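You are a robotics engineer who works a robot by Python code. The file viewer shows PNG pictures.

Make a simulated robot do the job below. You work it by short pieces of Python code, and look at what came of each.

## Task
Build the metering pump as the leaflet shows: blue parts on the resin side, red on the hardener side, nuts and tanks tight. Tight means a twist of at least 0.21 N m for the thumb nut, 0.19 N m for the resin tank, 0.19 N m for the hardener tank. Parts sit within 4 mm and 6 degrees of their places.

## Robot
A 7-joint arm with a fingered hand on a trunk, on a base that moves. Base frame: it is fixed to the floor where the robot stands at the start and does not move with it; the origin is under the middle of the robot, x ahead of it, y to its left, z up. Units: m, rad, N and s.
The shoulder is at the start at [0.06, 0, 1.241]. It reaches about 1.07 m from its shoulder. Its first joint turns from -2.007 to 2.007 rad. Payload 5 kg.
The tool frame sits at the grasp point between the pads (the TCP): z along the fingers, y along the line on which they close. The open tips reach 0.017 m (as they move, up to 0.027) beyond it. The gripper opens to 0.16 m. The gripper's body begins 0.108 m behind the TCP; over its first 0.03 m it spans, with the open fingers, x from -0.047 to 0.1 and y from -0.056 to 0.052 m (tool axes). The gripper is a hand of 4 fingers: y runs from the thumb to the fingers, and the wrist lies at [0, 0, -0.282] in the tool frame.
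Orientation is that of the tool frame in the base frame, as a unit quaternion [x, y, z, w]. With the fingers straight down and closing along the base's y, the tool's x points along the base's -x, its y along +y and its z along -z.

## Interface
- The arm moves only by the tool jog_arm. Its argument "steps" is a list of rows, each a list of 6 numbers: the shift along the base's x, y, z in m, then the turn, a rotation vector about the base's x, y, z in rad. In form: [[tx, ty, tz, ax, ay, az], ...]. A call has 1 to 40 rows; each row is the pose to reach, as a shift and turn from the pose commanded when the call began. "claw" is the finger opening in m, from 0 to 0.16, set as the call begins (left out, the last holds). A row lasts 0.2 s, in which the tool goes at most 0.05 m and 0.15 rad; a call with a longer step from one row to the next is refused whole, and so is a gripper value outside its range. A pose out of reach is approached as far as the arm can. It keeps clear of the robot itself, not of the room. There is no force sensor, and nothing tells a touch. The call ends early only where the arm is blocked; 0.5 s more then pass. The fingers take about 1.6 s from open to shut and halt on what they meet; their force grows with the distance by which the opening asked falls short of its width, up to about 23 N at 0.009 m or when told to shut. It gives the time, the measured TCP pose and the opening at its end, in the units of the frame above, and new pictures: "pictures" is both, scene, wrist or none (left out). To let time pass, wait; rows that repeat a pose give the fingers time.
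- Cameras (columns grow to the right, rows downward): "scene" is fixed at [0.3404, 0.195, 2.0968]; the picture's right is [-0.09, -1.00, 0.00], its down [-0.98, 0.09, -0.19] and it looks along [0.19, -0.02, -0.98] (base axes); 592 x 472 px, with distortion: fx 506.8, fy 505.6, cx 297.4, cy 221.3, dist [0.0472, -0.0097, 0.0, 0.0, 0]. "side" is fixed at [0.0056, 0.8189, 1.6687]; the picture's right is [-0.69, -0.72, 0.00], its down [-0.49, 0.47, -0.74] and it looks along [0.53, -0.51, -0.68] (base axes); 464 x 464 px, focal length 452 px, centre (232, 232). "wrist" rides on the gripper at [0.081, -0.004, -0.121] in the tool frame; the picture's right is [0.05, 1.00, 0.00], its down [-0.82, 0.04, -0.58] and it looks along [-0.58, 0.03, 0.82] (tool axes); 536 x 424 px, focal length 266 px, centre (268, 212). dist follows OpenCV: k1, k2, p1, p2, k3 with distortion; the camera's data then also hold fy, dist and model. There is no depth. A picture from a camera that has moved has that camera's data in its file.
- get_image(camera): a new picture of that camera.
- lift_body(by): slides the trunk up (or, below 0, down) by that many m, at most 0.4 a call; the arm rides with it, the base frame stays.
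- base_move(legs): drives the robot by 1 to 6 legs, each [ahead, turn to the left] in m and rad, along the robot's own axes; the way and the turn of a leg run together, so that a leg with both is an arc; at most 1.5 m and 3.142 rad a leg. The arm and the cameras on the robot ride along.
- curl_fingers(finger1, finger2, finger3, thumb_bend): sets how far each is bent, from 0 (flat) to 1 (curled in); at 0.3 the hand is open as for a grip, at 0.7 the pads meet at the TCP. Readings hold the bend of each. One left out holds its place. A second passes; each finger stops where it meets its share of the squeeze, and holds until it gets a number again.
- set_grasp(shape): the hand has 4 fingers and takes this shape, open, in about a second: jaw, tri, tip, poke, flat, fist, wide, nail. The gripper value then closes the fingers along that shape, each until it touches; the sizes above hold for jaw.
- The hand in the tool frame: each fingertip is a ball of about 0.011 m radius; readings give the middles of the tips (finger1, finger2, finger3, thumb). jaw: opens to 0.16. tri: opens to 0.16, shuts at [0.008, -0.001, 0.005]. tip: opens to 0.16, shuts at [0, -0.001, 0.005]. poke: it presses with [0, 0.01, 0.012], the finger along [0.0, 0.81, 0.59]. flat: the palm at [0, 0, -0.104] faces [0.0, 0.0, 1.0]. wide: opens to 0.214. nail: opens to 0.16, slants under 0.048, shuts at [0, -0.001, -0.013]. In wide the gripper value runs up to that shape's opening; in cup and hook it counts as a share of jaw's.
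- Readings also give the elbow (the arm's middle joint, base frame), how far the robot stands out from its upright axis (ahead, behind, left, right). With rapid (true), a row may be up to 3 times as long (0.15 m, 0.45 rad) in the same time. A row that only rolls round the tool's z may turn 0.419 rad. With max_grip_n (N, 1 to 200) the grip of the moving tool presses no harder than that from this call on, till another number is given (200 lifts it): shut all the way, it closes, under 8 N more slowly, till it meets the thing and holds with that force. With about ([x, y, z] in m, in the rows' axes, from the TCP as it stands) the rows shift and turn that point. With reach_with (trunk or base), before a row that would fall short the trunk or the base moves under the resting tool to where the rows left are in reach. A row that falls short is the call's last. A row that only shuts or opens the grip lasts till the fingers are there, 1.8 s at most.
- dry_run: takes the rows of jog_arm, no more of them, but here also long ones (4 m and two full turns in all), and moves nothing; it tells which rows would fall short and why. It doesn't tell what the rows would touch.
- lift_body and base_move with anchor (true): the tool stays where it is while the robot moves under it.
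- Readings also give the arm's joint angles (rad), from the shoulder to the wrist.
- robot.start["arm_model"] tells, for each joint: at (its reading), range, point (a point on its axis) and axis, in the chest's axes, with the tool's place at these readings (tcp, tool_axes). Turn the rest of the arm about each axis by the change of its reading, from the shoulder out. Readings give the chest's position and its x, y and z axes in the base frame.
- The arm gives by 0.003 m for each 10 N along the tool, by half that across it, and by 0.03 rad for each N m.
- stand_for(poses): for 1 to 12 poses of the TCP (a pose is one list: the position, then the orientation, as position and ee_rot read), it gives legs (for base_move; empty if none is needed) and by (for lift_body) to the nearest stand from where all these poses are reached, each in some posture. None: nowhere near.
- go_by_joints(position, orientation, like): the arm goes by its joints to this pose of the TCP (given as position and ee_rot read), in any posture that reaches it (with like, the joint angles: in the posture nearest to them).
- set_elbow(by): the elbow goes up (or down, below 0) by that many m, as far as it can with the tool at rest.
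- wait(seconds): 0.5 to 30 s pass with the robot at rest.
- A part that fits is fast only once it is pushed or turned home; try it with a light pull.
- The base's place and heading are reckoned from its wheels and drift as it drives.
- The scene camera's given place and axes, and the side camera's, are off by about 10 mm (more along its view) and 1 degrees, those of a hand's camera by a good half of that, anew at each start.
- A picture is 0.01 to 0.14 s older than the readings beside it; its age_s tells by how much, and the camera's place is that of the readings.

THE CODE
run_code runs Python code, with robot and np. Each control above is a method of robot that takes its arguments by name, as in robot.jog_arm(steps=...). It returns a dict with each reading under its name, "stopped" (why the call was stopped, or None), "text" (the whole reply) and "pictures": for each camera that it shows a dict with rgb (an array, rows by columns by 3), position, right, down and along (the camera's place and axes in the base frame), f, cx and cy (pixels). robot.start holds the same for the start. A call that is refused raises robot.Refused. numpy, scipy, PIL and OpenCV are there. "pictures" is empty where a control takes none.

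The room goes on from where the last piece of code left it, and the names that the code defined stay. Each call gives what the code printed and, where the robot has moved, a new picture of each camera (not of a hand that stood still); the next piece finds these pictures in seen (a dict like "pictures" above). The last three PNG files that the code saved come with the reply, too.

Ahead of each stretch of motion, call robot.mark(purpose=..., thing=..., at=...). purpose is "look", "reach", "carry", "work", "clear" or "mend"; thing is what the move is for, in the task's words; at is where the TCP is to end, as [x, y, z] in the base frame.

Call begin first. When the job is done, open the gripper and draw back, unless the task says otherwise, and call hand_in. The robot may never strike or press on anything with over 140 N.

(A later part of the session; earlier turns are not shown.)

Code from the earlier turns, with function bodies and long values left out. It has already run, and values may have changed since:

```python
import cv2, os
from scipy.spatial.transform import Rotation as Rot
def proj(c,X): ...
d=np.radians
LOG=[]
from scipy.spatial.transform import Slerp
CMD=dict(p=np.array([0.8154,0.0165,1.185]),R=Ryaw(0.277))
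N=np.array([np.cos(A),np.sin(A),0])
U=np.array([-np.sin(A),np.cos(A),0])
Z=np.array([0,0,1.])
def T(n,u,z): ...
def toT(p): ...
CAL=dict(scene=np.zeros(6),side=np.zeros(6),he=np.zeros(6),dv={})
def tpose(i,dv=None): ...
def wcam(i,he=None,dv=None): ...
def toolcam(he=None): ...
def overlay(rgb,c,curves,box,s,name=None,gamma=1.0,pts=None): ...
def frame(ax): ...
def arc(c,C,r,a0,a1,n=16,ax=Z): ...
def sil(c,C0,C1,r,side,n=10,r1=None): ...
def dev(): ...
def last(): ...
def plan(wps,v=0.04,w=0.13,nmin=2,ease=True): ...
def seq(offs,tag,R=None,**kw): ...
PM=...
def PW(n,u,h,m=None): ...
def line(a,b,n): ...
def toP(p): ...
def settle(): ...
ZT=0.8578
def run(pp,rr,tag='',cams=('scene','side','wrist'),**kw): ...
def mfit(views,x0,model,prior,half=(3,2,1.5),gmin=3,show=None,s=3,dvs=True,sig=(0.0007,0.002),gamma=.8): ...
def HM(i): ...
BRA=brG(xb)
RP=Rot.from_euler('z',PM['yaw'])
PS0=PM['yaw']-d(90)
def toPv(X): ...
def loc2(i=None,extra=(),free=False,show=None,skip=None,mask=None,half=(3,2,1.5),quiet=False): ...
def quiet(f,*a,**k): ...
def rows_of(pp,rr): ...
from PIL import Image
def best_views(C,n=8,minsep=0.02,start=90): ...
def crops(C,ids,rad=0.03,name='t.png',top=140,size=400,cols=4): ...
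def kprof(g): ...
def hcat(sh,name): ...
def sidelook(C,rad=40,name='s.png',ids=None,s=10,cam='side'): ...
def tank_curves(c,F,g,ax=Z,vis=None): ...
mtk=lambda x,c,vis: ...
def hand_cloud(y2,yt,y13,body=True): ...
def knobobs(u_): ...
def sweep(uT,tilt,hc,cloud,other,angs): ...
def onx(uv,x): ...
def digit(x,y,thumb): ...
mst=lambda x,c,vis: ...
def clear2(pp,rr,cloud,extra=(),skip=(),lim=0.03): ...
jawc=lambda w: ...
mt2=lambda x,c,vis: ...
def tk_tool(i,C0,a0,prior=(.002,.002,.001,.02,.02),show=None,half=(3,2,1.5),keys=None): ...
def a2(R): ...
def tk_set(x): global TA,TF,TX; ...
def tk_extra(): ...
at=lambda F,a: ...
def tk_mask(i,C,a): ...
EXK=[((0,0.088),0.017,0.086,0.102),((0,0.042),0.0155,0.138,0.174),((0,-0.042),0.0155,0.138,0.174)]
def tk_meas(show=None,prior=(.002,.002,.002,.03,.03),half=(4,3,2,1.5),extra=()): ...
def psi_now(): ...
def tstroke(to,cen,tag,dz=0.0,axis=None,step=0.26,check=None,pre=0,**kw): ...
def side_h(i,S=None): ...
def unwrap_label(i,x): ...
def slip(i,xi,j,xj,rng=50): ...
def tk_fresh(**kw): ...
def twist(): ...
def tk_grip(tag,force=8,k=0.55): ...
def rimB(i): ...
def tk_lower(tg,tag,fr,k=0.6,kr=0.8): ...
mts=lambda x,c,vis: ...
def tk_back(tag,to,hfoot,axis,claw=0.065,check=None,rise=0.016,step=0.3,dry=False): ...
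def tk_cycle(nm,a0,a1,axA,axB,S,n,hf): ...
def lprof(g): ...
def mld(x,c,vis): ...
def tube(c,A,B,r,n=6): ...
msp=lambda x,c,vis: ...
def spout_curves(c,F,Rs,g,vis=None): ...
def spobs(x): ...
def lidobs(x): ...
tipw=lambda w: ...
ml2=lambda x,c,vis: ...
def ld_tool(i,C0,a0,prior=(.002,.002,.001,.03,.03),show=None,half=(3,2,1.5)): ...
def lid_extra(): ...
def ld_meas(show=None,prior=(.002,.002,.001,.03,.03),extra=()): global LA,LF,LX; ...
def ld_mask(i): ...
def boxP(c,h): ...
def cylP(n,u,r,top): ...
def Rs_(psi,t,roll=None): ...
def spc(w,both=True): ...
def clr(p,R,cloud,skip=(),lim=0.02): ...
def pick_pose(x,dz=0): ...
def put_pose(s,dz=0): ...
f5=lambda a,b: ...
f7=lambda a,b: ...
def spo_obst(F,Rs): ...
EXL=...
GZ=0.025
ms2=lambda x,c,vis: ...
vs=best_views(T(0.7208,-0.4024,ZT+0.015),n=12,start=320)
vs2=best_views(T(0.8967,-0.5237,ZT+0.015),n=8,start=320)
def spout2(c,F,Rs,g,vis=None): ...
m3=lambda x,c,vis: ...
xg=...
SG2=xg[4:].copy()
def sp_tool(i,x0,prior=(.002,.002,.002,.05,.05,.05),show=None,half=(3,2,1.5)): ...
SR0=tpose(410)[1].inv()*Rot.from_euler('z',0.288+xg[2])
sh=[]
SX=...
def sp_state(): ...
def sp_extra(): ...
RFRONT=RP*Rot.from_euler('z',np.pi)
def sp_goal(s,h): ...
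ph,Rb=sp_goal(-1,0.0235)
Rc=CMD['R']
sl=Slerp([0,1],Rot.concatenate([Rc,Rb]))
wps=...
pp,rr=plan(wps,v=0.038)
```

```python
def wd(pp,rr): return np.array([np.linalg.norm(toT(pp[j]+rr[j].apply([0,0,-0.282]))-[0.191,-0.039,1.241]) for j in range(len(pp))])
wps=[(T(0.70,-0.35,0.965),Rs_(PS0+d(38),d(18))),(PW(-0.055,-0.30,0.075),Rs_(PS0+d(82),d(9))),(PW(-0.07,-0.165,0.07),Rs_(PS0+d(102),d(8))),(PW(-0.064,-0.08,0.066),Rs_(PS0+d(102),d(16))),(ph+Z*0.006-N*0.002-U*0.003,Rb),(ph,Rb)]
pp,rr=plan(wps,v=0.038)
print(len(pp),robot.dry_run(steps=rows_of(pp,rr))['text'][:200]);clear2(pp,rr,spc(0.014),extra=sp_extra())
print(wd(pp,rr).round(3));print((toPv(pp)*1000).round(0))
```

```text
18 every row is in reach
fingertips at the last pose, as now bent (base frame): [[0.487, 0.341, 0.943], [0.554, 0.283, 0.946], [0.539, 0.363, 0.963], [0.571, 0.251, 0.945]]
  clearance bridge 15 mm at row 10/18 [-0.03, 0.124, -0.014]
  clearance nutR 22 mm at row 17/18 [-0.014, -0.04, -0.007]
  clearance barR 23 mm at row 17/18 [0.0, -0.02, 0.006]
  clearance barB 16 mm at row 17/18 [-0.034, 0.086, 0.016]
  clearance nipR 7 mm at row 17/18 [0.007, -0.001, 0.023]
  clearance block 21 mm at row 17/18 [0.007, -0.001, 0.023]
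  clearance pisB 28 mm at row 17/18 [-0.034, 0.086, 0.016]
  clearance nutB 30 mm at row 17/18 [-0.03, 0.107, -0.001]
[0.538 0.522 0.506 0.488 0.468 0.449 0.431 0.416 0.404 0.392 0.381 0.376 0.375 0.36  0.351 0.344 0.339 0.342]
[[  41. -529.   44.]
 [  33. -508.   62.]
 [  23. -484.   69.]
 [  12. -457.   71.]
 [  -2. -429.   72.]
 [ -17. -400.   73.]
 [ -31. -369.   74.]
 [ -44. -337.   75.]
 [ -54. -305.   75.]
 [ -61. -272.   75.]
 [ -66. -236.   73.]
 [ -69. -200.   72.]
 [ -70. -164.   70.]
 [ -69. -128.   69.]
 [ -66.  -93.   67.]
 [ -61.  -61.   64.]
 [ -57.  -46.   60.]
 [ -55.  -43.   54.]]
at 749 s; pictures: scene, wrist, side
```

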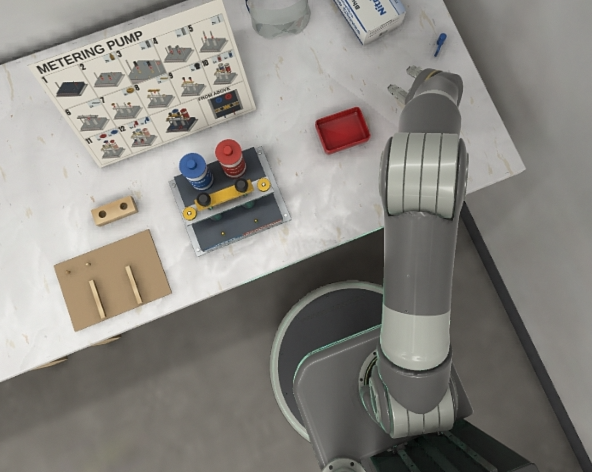

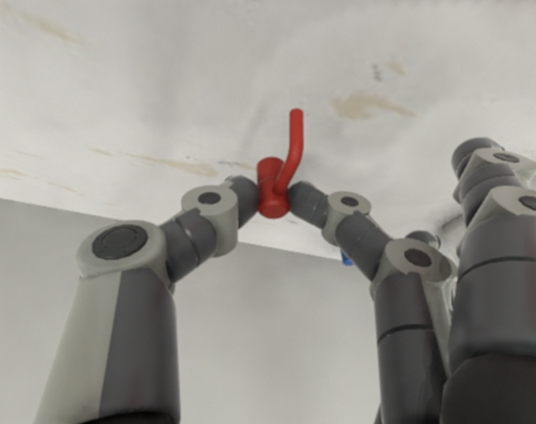

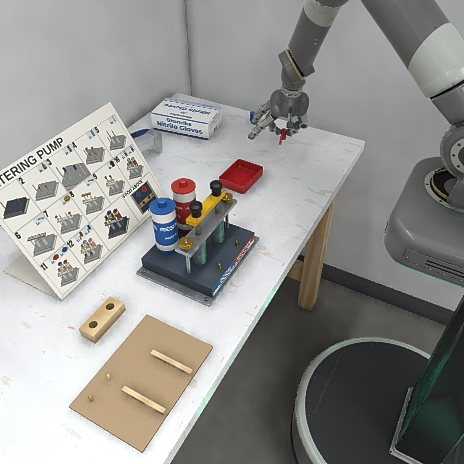

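```python
wps=[(T(0.70,-0.35,0.965),Rs_(PS0+d(38),d(18))),(PW(-0.065,-0.30,0.075),Rs_(PS0+d(84),d(11))),(PW(-0.083,-0.165,0.07),Rs_(PS0+d(102),d(11))),(PW(-0.070,-0.08,0.066),Rs_(PS0+d(102),d(17))),(ph+Z*0.006-N*0.003-U*0.003,Rb),(ph,Rb)]
pp,rr=plan(wps,v=0.034)
clear2(pp,rr,spc(0.014),extra=sp_extra());print(wd(pp,rr).round(3))
run(pp,rr,'spoR over nipple')
sidelook(PW(-0.0532,-0.0418,0.02),rad=30,name='s.png',s=14)
Image.fromarray(LOG[last()]['pics']['wrist']['rgb']).resize((1072,848),Image.BICUBIC).save('w.png')
```

```text
clearance bridge 16 mm at row 18/19 [-0.03, 0.083, 0.002]
  clearance nutR 22 mm at row 18/19 [-0.014, -0.04, -0.007]
  clearance barB 16 mm at row 18/19 [-0.034, 0.086, 0.016]
  clearance nipR 7 mm at row 18/19 [0.007, -0.001, 0.023]
  clearance block 21 mm at row 18/19 [0.007, -0.001, 0.023]
  clearance barR 23 mm at row 18/19 [0.0, -0.02, 0.006]
  clearance pisB 28 mm at row 18/19 [-0.034, 0.086, 0.016]
  clearance nutB 30 mm at row 18/19 [-0.03, 0.107, -0.001]
[0.538 0.521 0.505 0.484 0.462 0.44  0.42  0.402 0.388 0.374 0.361 0.351 0.348 0.344 0.338 0.338 0.338 0.338 0.342]
# 413 spoR over nipple pos [0.561  0.2682 0.9489] w 0.0134 stopped None
   dev mm [-1.2  1.3 -1.7] rot [ 0.0011  0.0075 -0.0026] q [-0.155, 0.429, 0.143, 2.436, 0.098, -0.106, -1.573] t 753.6
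at 754 s; pictures: scene, wrist, side, s.png, w.png
```

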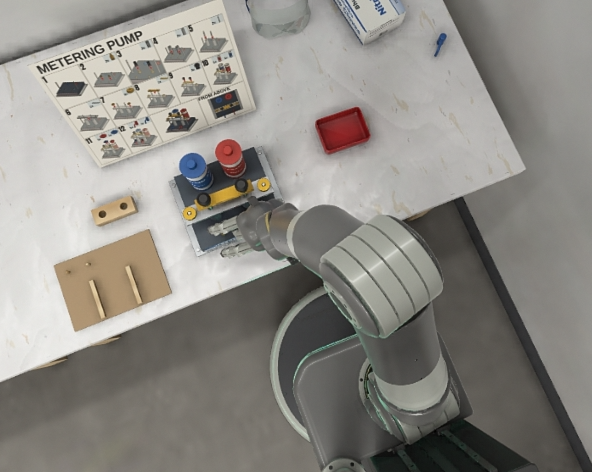

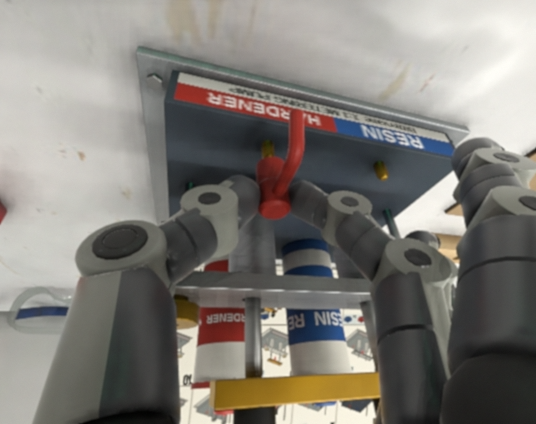

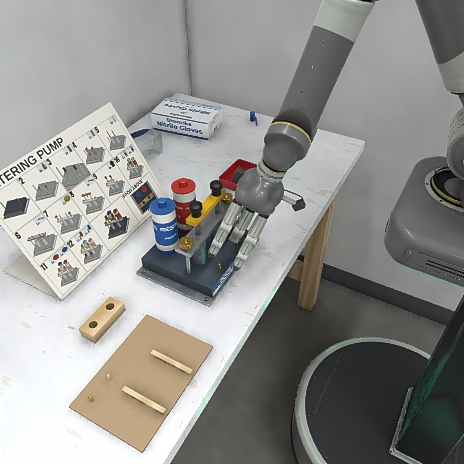

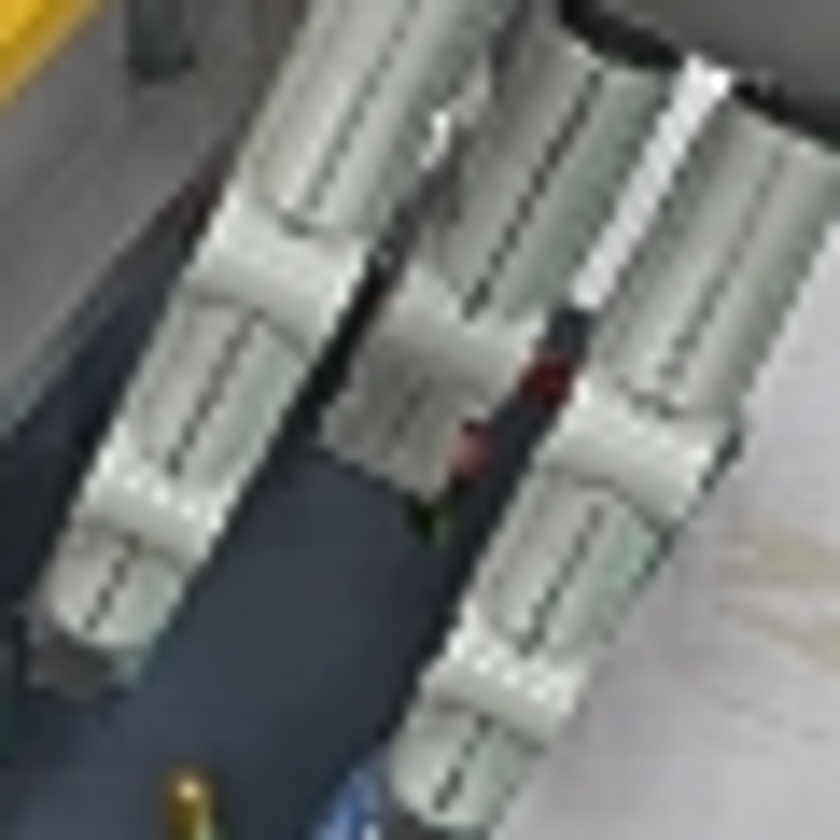

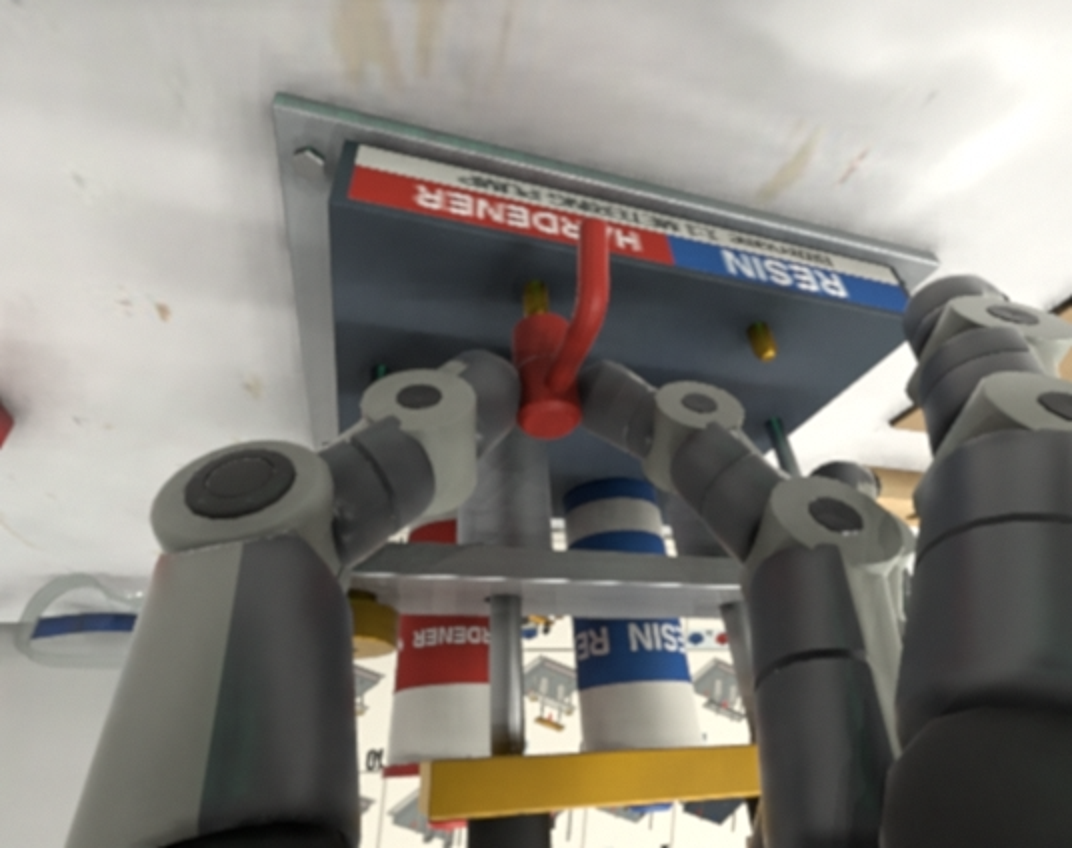

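```python
def sp_mask(i):
    Rs,F=sp_state();c=toolcam();M=np.zeros((424,536),np.uint8)
    cv2.fillConvexPoly(M,cv2.convexHull(proj(c,np.vstack([arc(c,F+Rs.apply([0,0,z]),0.0098,0,360,24,Rs.apply(Z)) for z in (0,0.0325)])).astype(np.int32)),1)
    cv2.polylines(M,[proj(c,F+Rs.apply(np.array([[0,0,0.025],[0.033,0,0.0245],[0.037,0,0.019],[0.0414,0,0.003]]))).astype(np.int32)],False,1,19)
    return HM(i)|(M>0)
def nip_curves(c,F,r,vis=None):
    out={'f':arc(c,F,r,-70,70,9),'l':sil(c,F+Z*0.001,F+Z*0.0105,r,1,9),'r':sil(c,F+Z*0.001,F+Z*0.0105,r,-1,9)}
    return out
def sp_meas(show=None,prior=(.001,.001,.001,.03,.03,.03),extra=(),half=(3,2,1.5)):
    global SX
    i=last();SX=quiet(sp_tool,i,SX,prior=prior,show=show,half=half)
    loc2(i,extra=EXK+EXL+list(extra),mask=sp_mask(i),show=show,quiet=True,half=(4,3,2,1.5))
    Rs,F=sp_state();p,R=tpose(i);Fp=toP(p+R.apply(F));er=RP.inv().apply(((R*Rs)*RFRONT.inv()).as_rotvec())
    print('   spout foot',(1000*Fp).round(1),'rot err deg (n,u,z)',np.degrees(er).round(1),'in hand',(1000*SX[:3]).round(1),SX[3:].round(3),'dev',(1000*RP.inv().apply(dev())).round(1),'dv',(1000*CAL['dv'][i]).round(1),'w',LOG[i]['r']['width']);return Fp
sh=[];F=sp_meas(sh);hcat(sh,'t.png')
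i=last();sh=[]
for s in (-1,1):
    xn=mfit([(i,'wrist')],[-0.0532,s*0.0418,0.0043],lambda x,c,vis:nip_curves(c,PW(x[0],x[1],0),x[2]),(.002,.002,.001),half=(2,1.5,1.5),gmin=1.5,dvs=False,show=sh,s=14)
hcat(sh,'u.png')
```

```text
spout foot [-53.  -41.4  22.6] rot err deg (n,u,z) [-0.8  0.9 -0.3] in hand [0.4 0.2 5.2] [ 0.019  0.002 -0.013] dev [ 1.   0.8 -1.4] dv [ 1.4 -0.6  0.1 -2.4  2.4 -0.7] w 0.0134
mfit [-0.053  -0.0422  0.0039] sd [1.89 0.65 0.12] n [14]
mfit [-0.0522  0.041   0.0039] sd [1.36 1.47 0.11] n [18]
at 754 s; pictures: t.png, u.png
```

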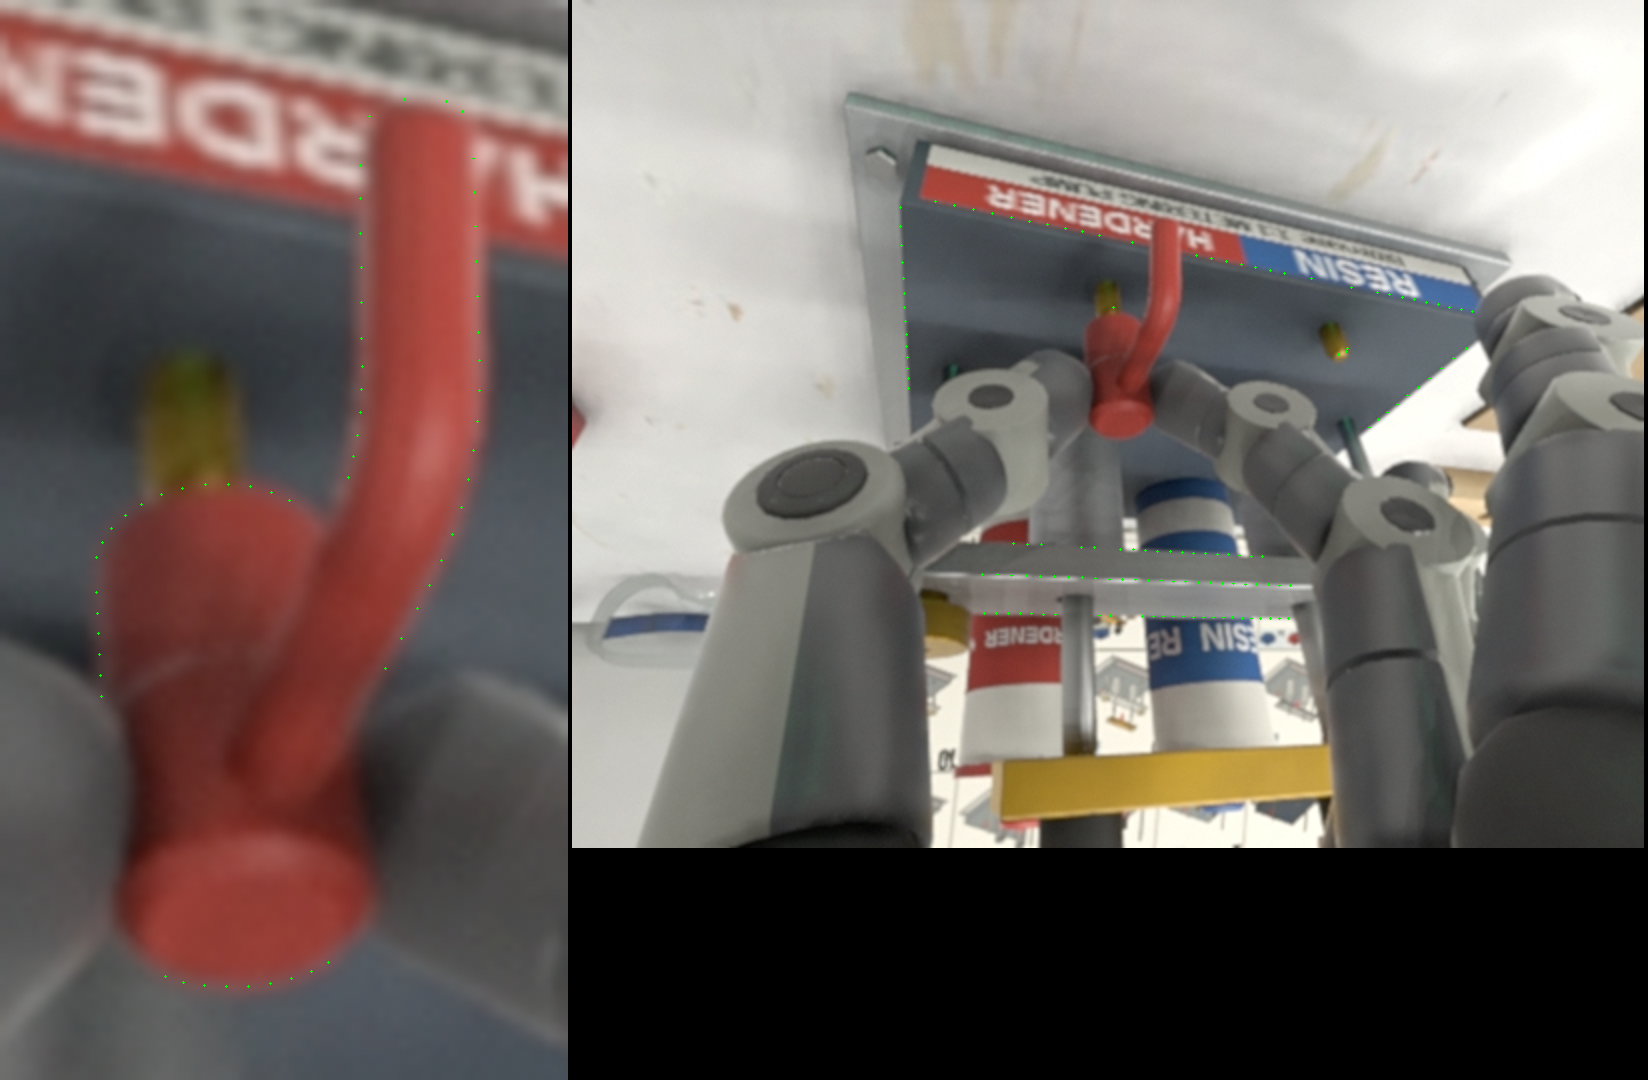

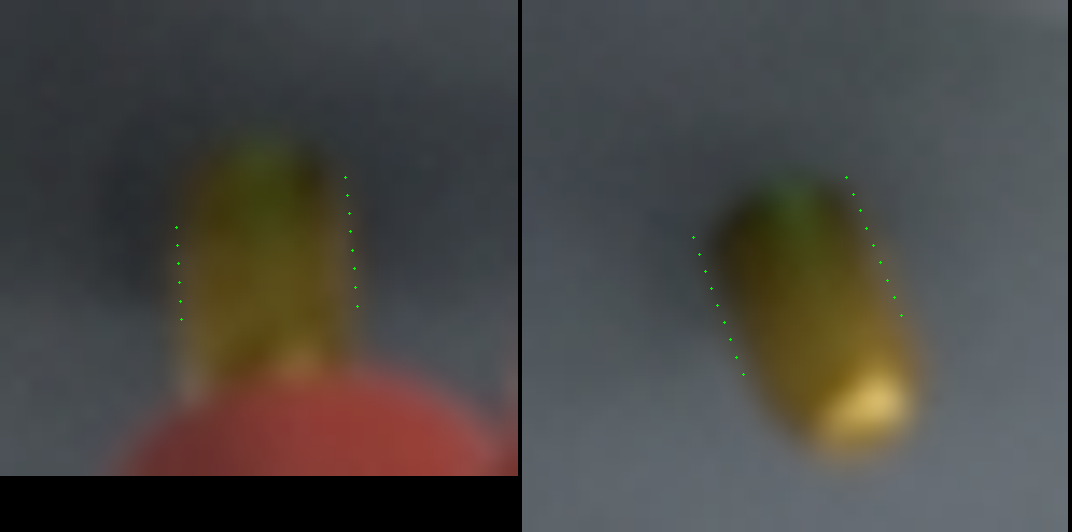

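```python
def sp_lower(tg,tag,fr,k=0.6,kr=0.7,**kw):
    Rs,F=sp_state();p,R=tpose(last());dR=Rot.from_rotvec(-((R*Rs)*RFRONT.inv()).as_rotvec()*kr)
    dlt=np.array(tg)-(p+(dR*R).apply(F))+k*settle();lat=dlt*[1,1,0]
    return seq([lat+Z*dlt[2]*f for f in fr],tag,R=dR*CMD['R'],**kw)
sp_lower(PW(-0.0532,-0.0420,0.0155),'spoR near',(0.2,0.6,0.9,1.0),k=0.4,kr=0.6)
sh=[];F=sp_meas(sh);hcat(sh,'t.png')
```

```text
# 414 spoR near pos [0.561  0.2682 0.9434] w 0.0134 stopped None
   dev mm [-1.3  2.1  0.1] rot [-0.0018  0.003   0.0027] q [-0.133, 0.449, 0.161, 2.447, 0.091, -0.152, -1.564] t 754.7
   spout foot [-53.8 -42.2  17. ] rot err deg (n,u,z) [-0.2 -0.5  0.4] in hand [0.6 0.4 5. ] [ 0.016 -0.009 -0.016] dev [-0.1  0.3  0.2] dv [ 0.5 -1.3  0.6 -1.6  1.8 -0. ] w 0.0134
at 755 s; pictures: scene, wrist, side, t.png
```

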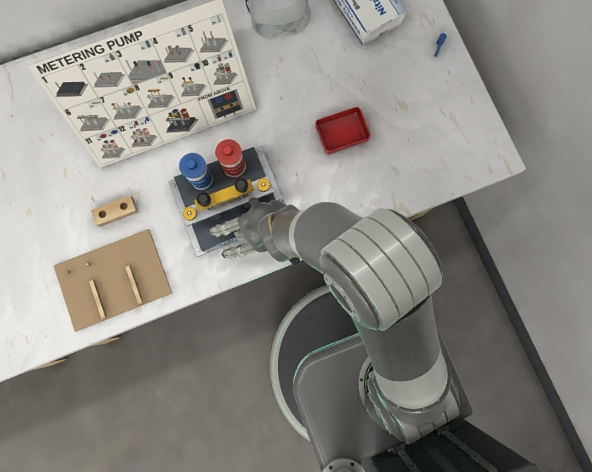

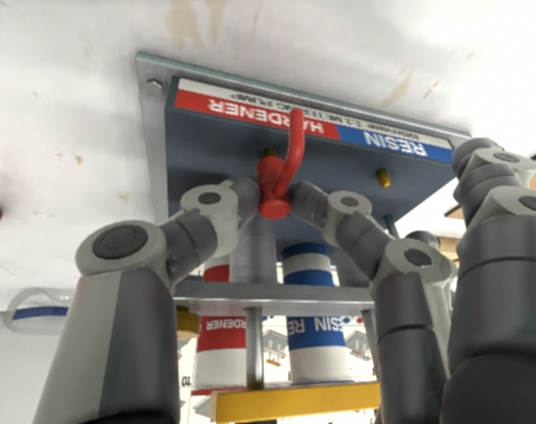

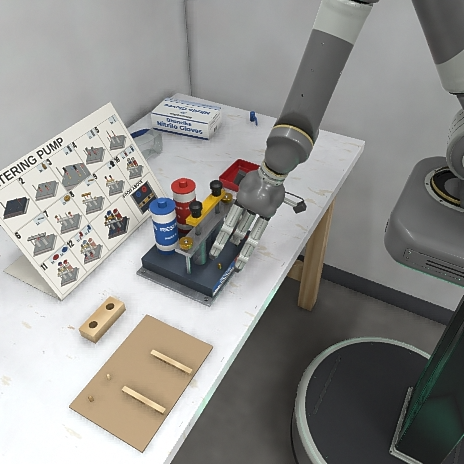

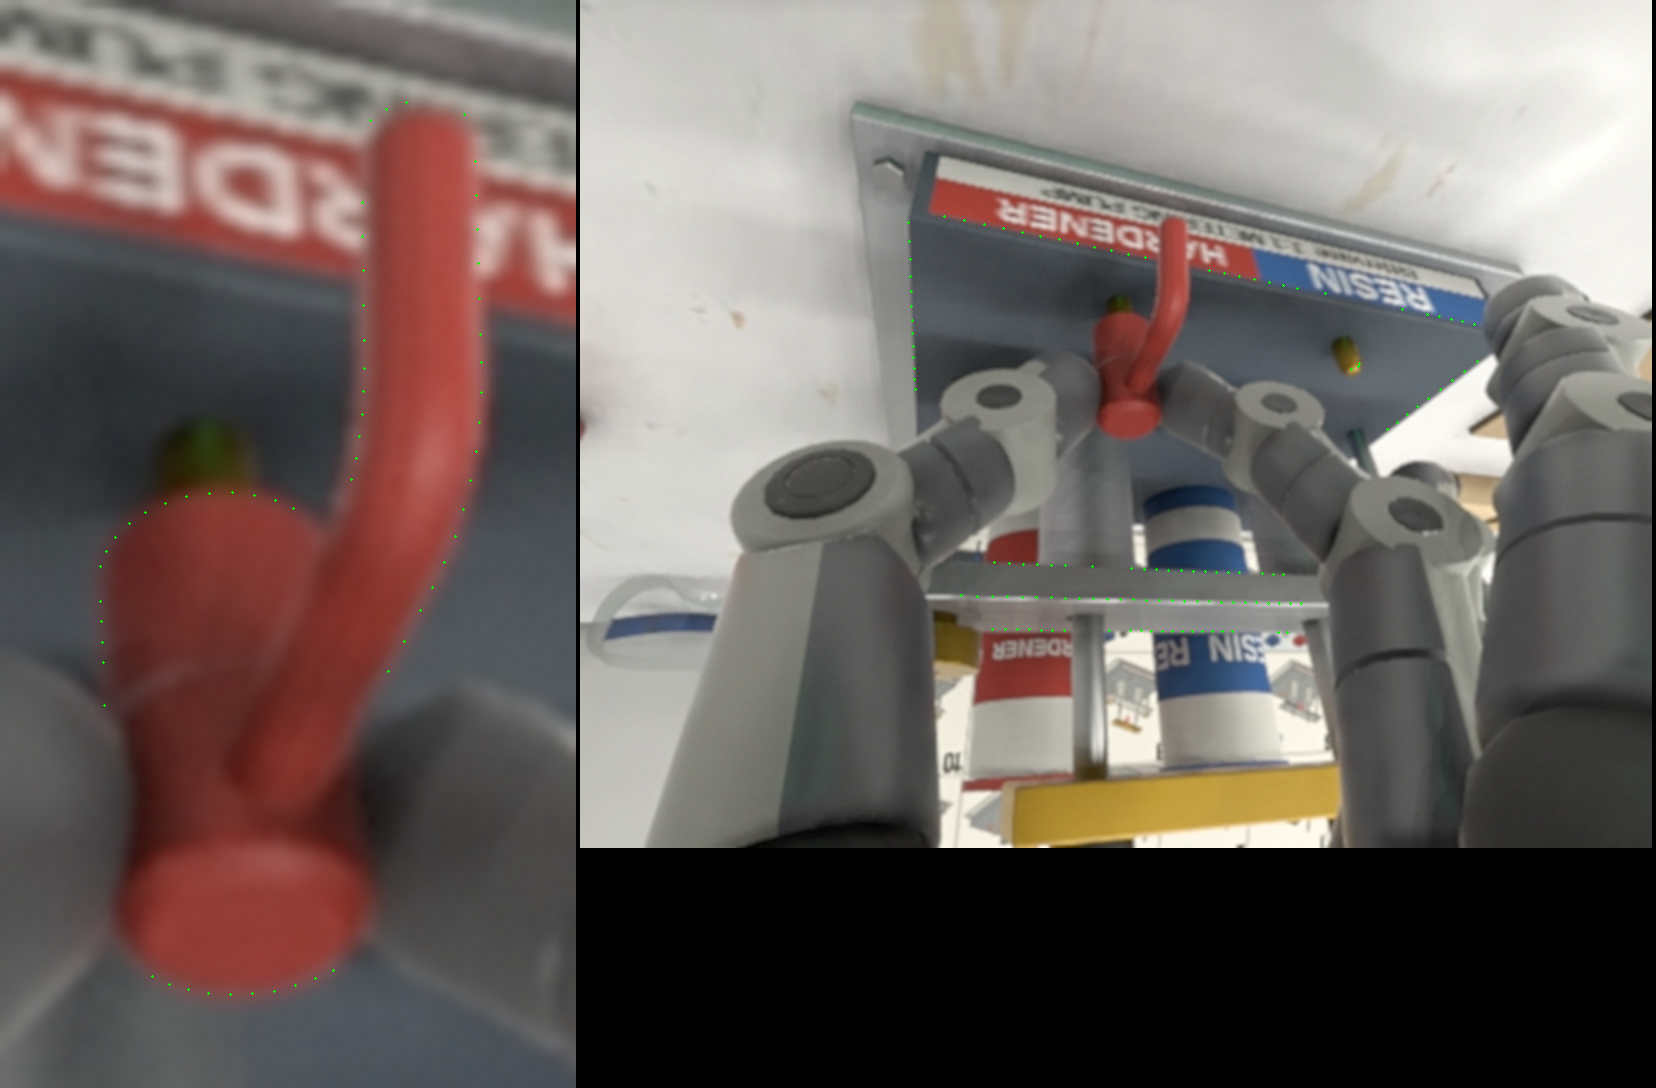

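```python
sp_lower(PW(-0.0535,-0.0420,0.0075),'spoR on',(0.1,0.3,0.55,0.8,1.0),k=0.4,kr=0.3)
sh=[];F=sp_meas(sh);hcat(sh,'t.png')
```

```text
# 415 spoR on pos [0.5616 0.2672 0.9347] w 0.0134 stopped None
   dev mm [-1.1  0.8  0.6] rot [-0.0022  0.0004  0.005 ] q [-0.138, 0.475, 0.155, 2.442, 0.096, -0.176, -1.559] t 755.9
   spout foot [-52.6 -41.9   8.1] rot err deg (n,u,z) [-0.8 -0.9  0.4] in hand [0.4 0.5 5.4] [ 0.026 -0.015 -0.019] dev [0.2 0.6 0.8] dv [ 0.5 -0.2  0.3 -2.8  2.3 -0.5] w 0.0134
at 756 s; pictures: scene, wrist, side, t.png
```

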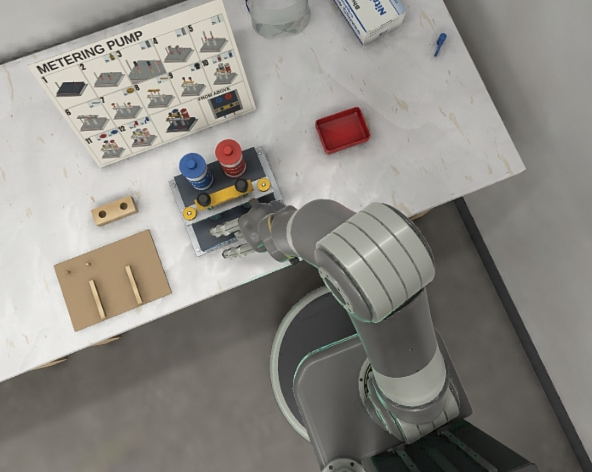

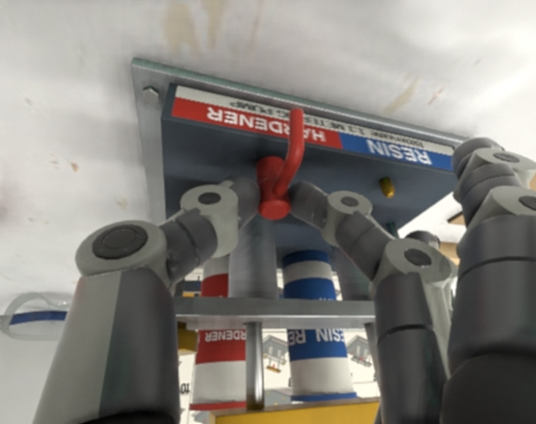

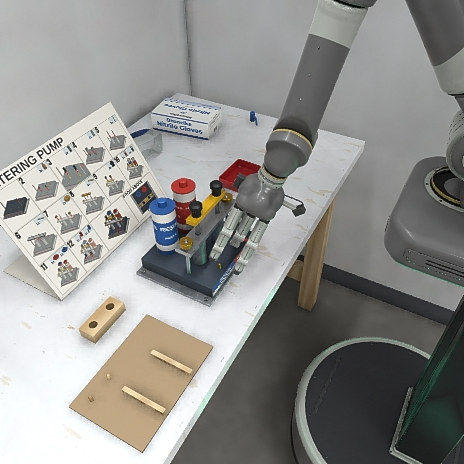

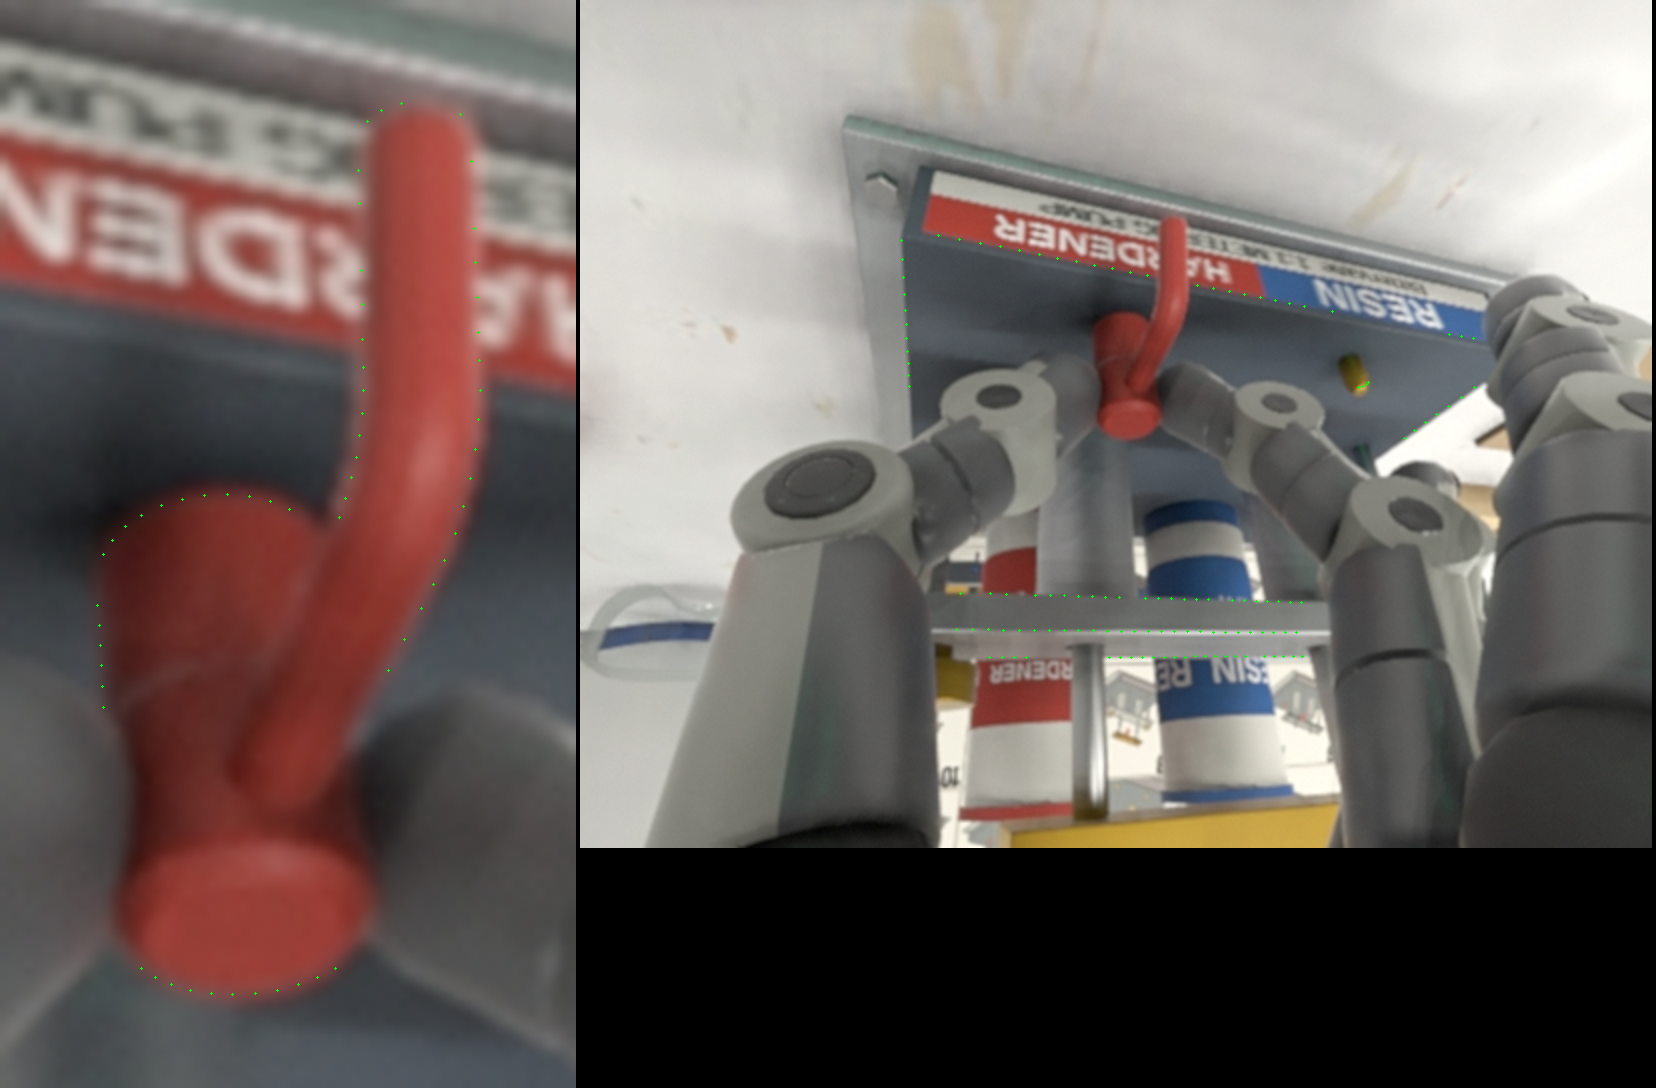

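```python
robot.mark(purpose='work',thing='red spout',at=[float(v) for v in CMD['p']-Z*0.008])
sp_lower(PW(-0.0532,-0.0419,-0.001),'spoR down',(0.1,0.3,0.55,0.8,1.0),k=0.0,kr=0.3,max_grip_n=14)
sh=[];F=sp_meas(sh);hcat(sh,'t.png');print(LOG[-1]['r']['fingertips'])
```

```text
# 416 spoR down pos [0.5618 0.2664 0.9275] w 0.0133 stopped None
   dev mm [-0.5  0.2  2.5] rot [-0.0044 -0.0002 -0.0028] q [-0.138, 0.496, 0.154, 2.435, 0.101, -0.19, -1.55] t 757.1
   spout foot [-52.6 -41.8   3. ] rot err deg (n,u,z) [-0.2  0.2 -0.1] in hand [-0.1  0.4  4.8] [ 0.017 -0.003 -0.015] dev [0.8 0.6 4.2] dv [ 0.3 -0.   1.5 -1.3  2.5  0.2] w 0.0133
[[0.0304, 0.0958, 0.0052], [-0.0003, 0.0173, 0.0063], [-0.0294, 0.0956, 0.0039], [-0.0002, -0.0182, 0.0035]]
at 757 s; pictures: scene, wrist, side, t.png
```

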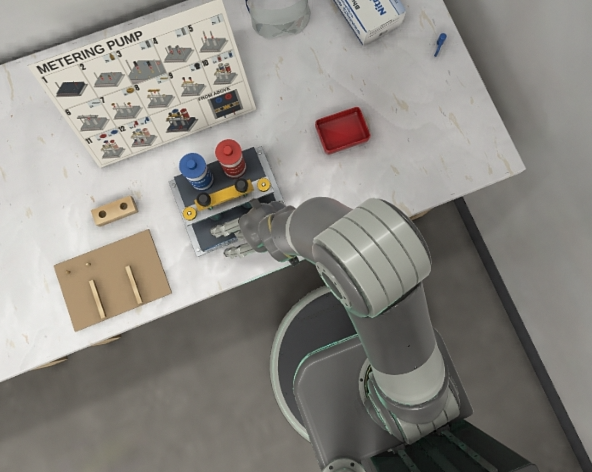

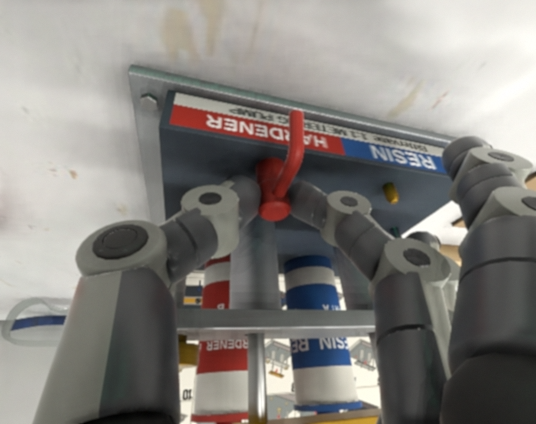

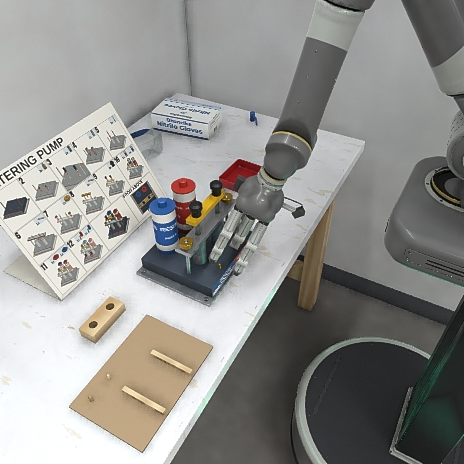

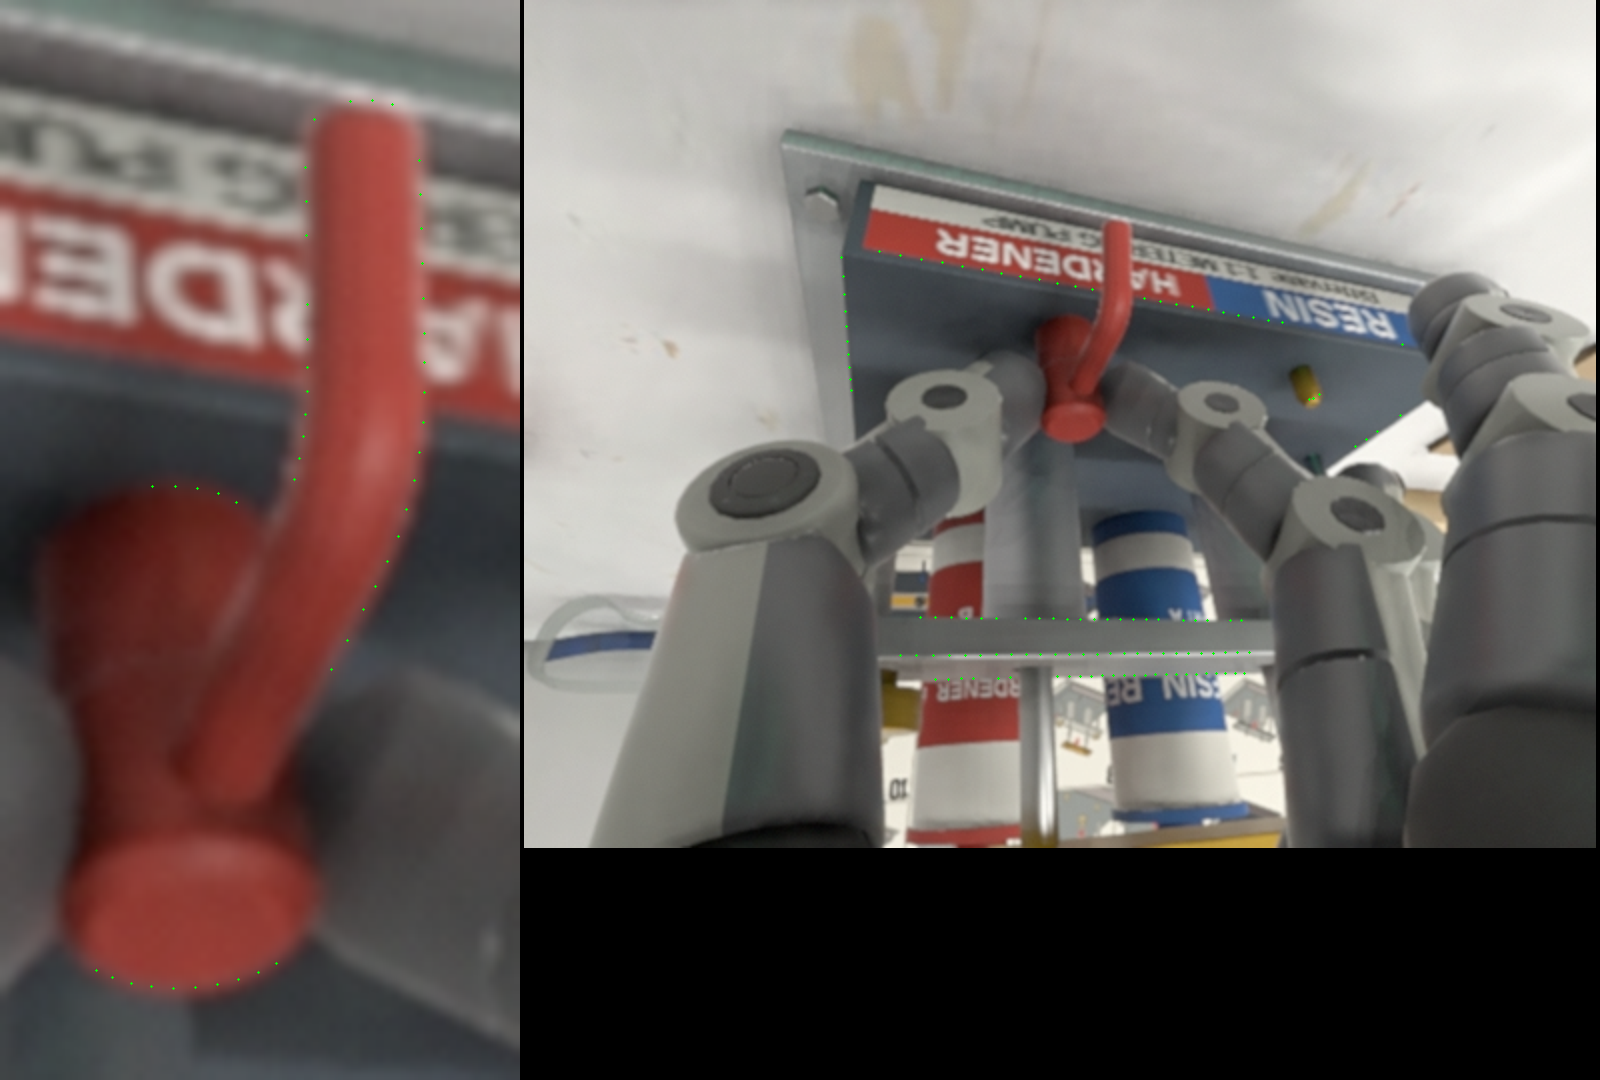

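```python
seq([-Z*0.0013,-Z*0.0027,-Z*0.004],'spoR press',max_grip_n=18)
sh=[];F=sp_meas(sh);hcat(sh,'t.png');print(LOG[-1]['r']['fingertips'])
```

```text
# 417 spoR press pos [0.5633 0.2664 0.9255] w 0.0152 stopped None
   dev mm [1.  0.2 4.5] rot [ 0.0015 -0.0008 -0.    ] q [-0.122, 0.501, 0.164, 2.435, 0.093, -0.199, -1.545] t 758.0
   spout foot [-52.4 -41.7   2.8] rot err deg (n,u,z) [ 0.   0.2 -0. ] in hand [-0.5  1.2  3.9] [ 0.017 -0.    -0.014] dev [ 1.2 -0.   6.9] dv [ 0.1 -0.6  2.1 -2.   1.1  0.4] w 0.0152
[[0.0304, 0.0958, 0.0052], [0.0002, 0.0167, 0.005], [-0.0305, 0.0943, 0.0052], [0.0, -0.0173, 0.003]]
at 758 s; pictures: scene, wrist, side, t.png
```

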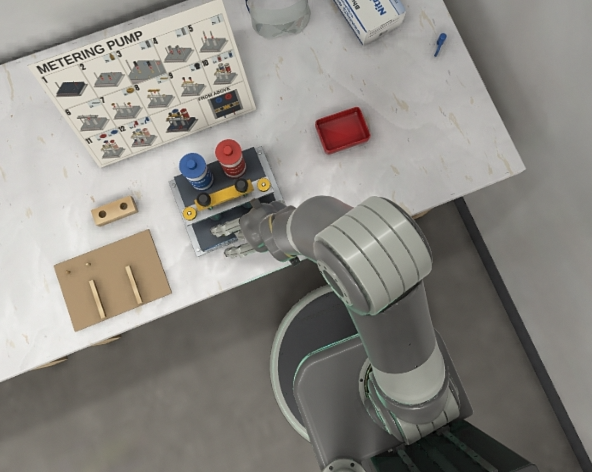

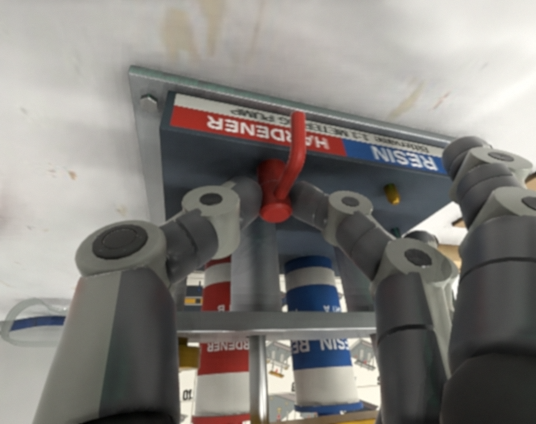

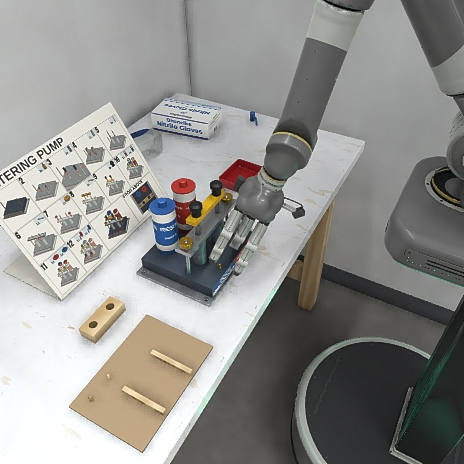

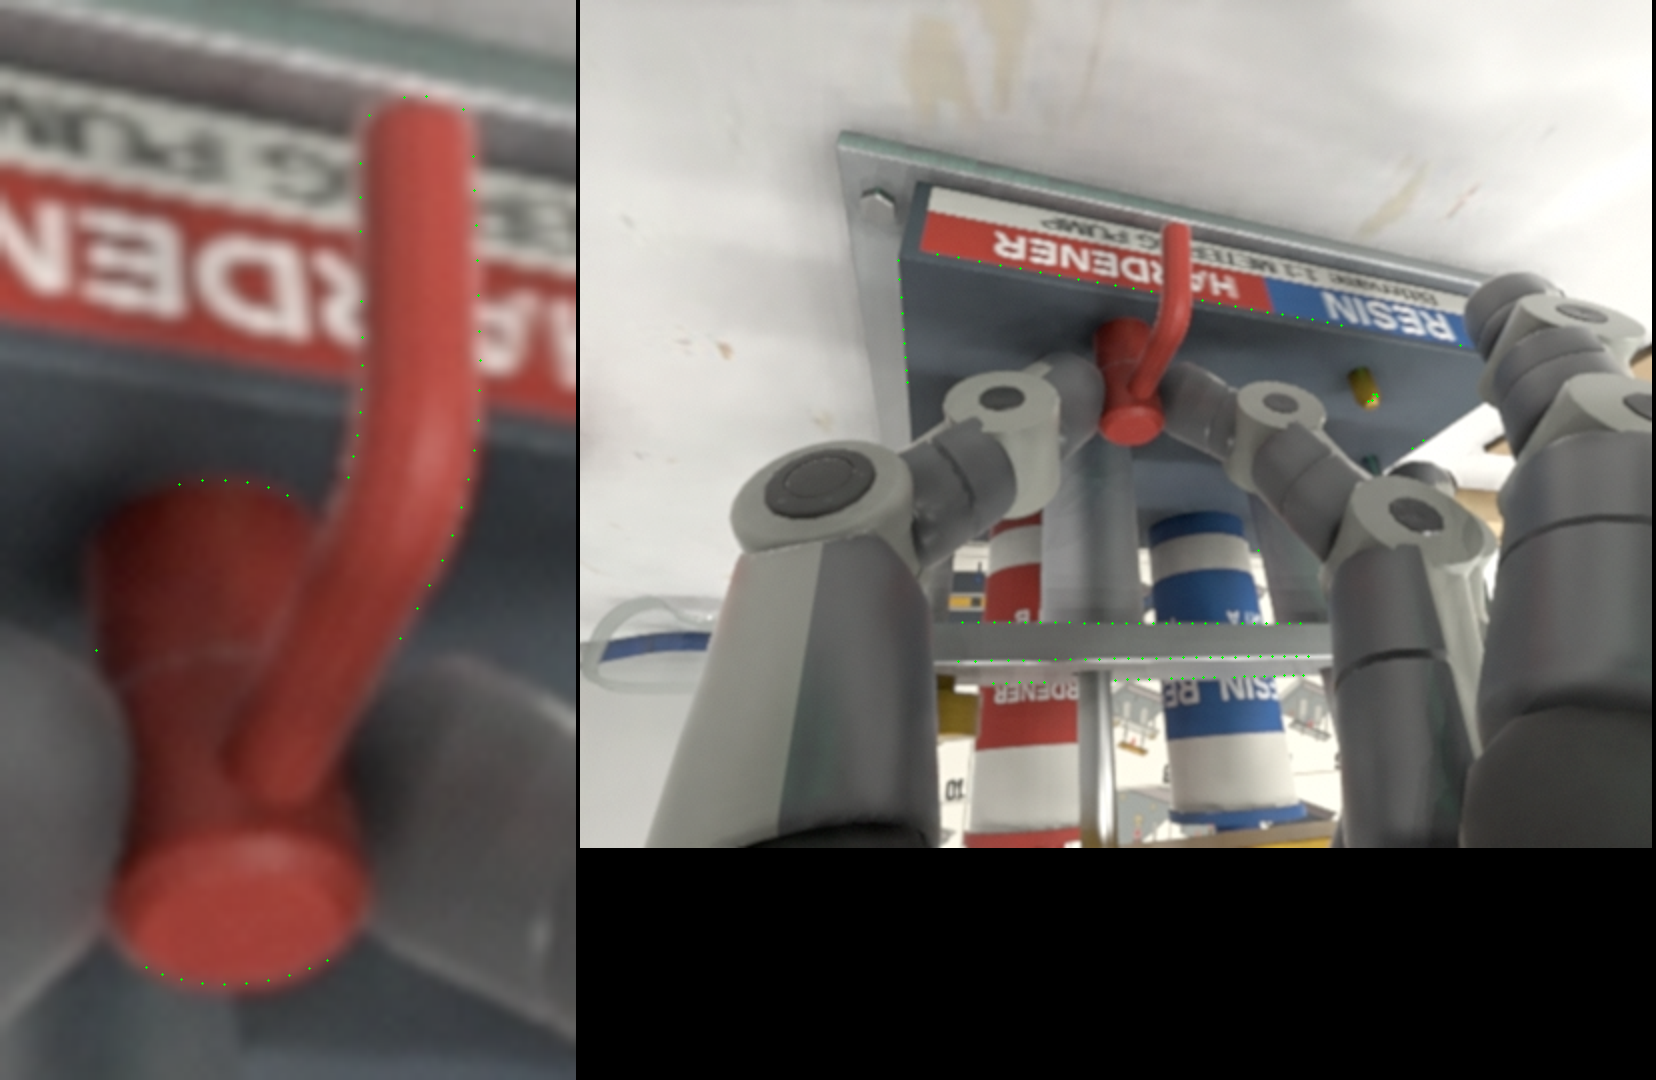

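```python
sh=[]
for j in (413,417):
    c=wcam(j);rgb=LOG[j]['pics']['wrist']['rgb']
    cv=[line(PW(PM['nf'],-0.08,0),PW(PM['nf'],0.0,0),25),arc(c,PW(-0.0532,-0.0418,0),0.004,-90,90,9),arc(c,PW(-0.0532,-0.0418,0),0.0088,-90,90,15)]
    sh.append(overlay(rgb,c,cv,(225,110,325,190),9,gamma=0.55))
hcat(sh,'t.png');sh=[]
for j in (413,417):
    c=wcam(j);rgb=LOG[j]['pics']['wrist']['rgb'];u_,v_=proj(c,PW(-0.0532,0.0418,0.006)).astype(int)
    cv=[line(PW(PM['nf'],0.01,0),PW(PM['nf'],0.08,0),25),arc(c,PW(-0.0532,0.0418,0),0.004,-90,90,9),arc(c,PW(-0.0532,0.0418,0.0135),0.0025,0,330,12)]
    sh.append(overlay(rgb,c,cv,(u_-35,v_-45,u_+35,v_+20),12,gamma=0.55))
hcat(sh,'u.png')
print(BRA)
```

```text
{'L': np.float64(0.20879902148840918), 'W': np.float64(0.03929304803403709), 'H': np.float64(0.008994256372657512), 'holes': [(np.float64(0.08771376360892344), np.float64(0.004789719287457294)), (np.float64(0.04186251028407778), np.float64(0.005983953281251359)), (np.float64(-0.04186251028407778), np.float64(0.005983953281251359)), (np.float64(-0.08771376360892344), np.float64(0.004789719287457294))]}
at 758 s; pictures: t.png, u.png
```

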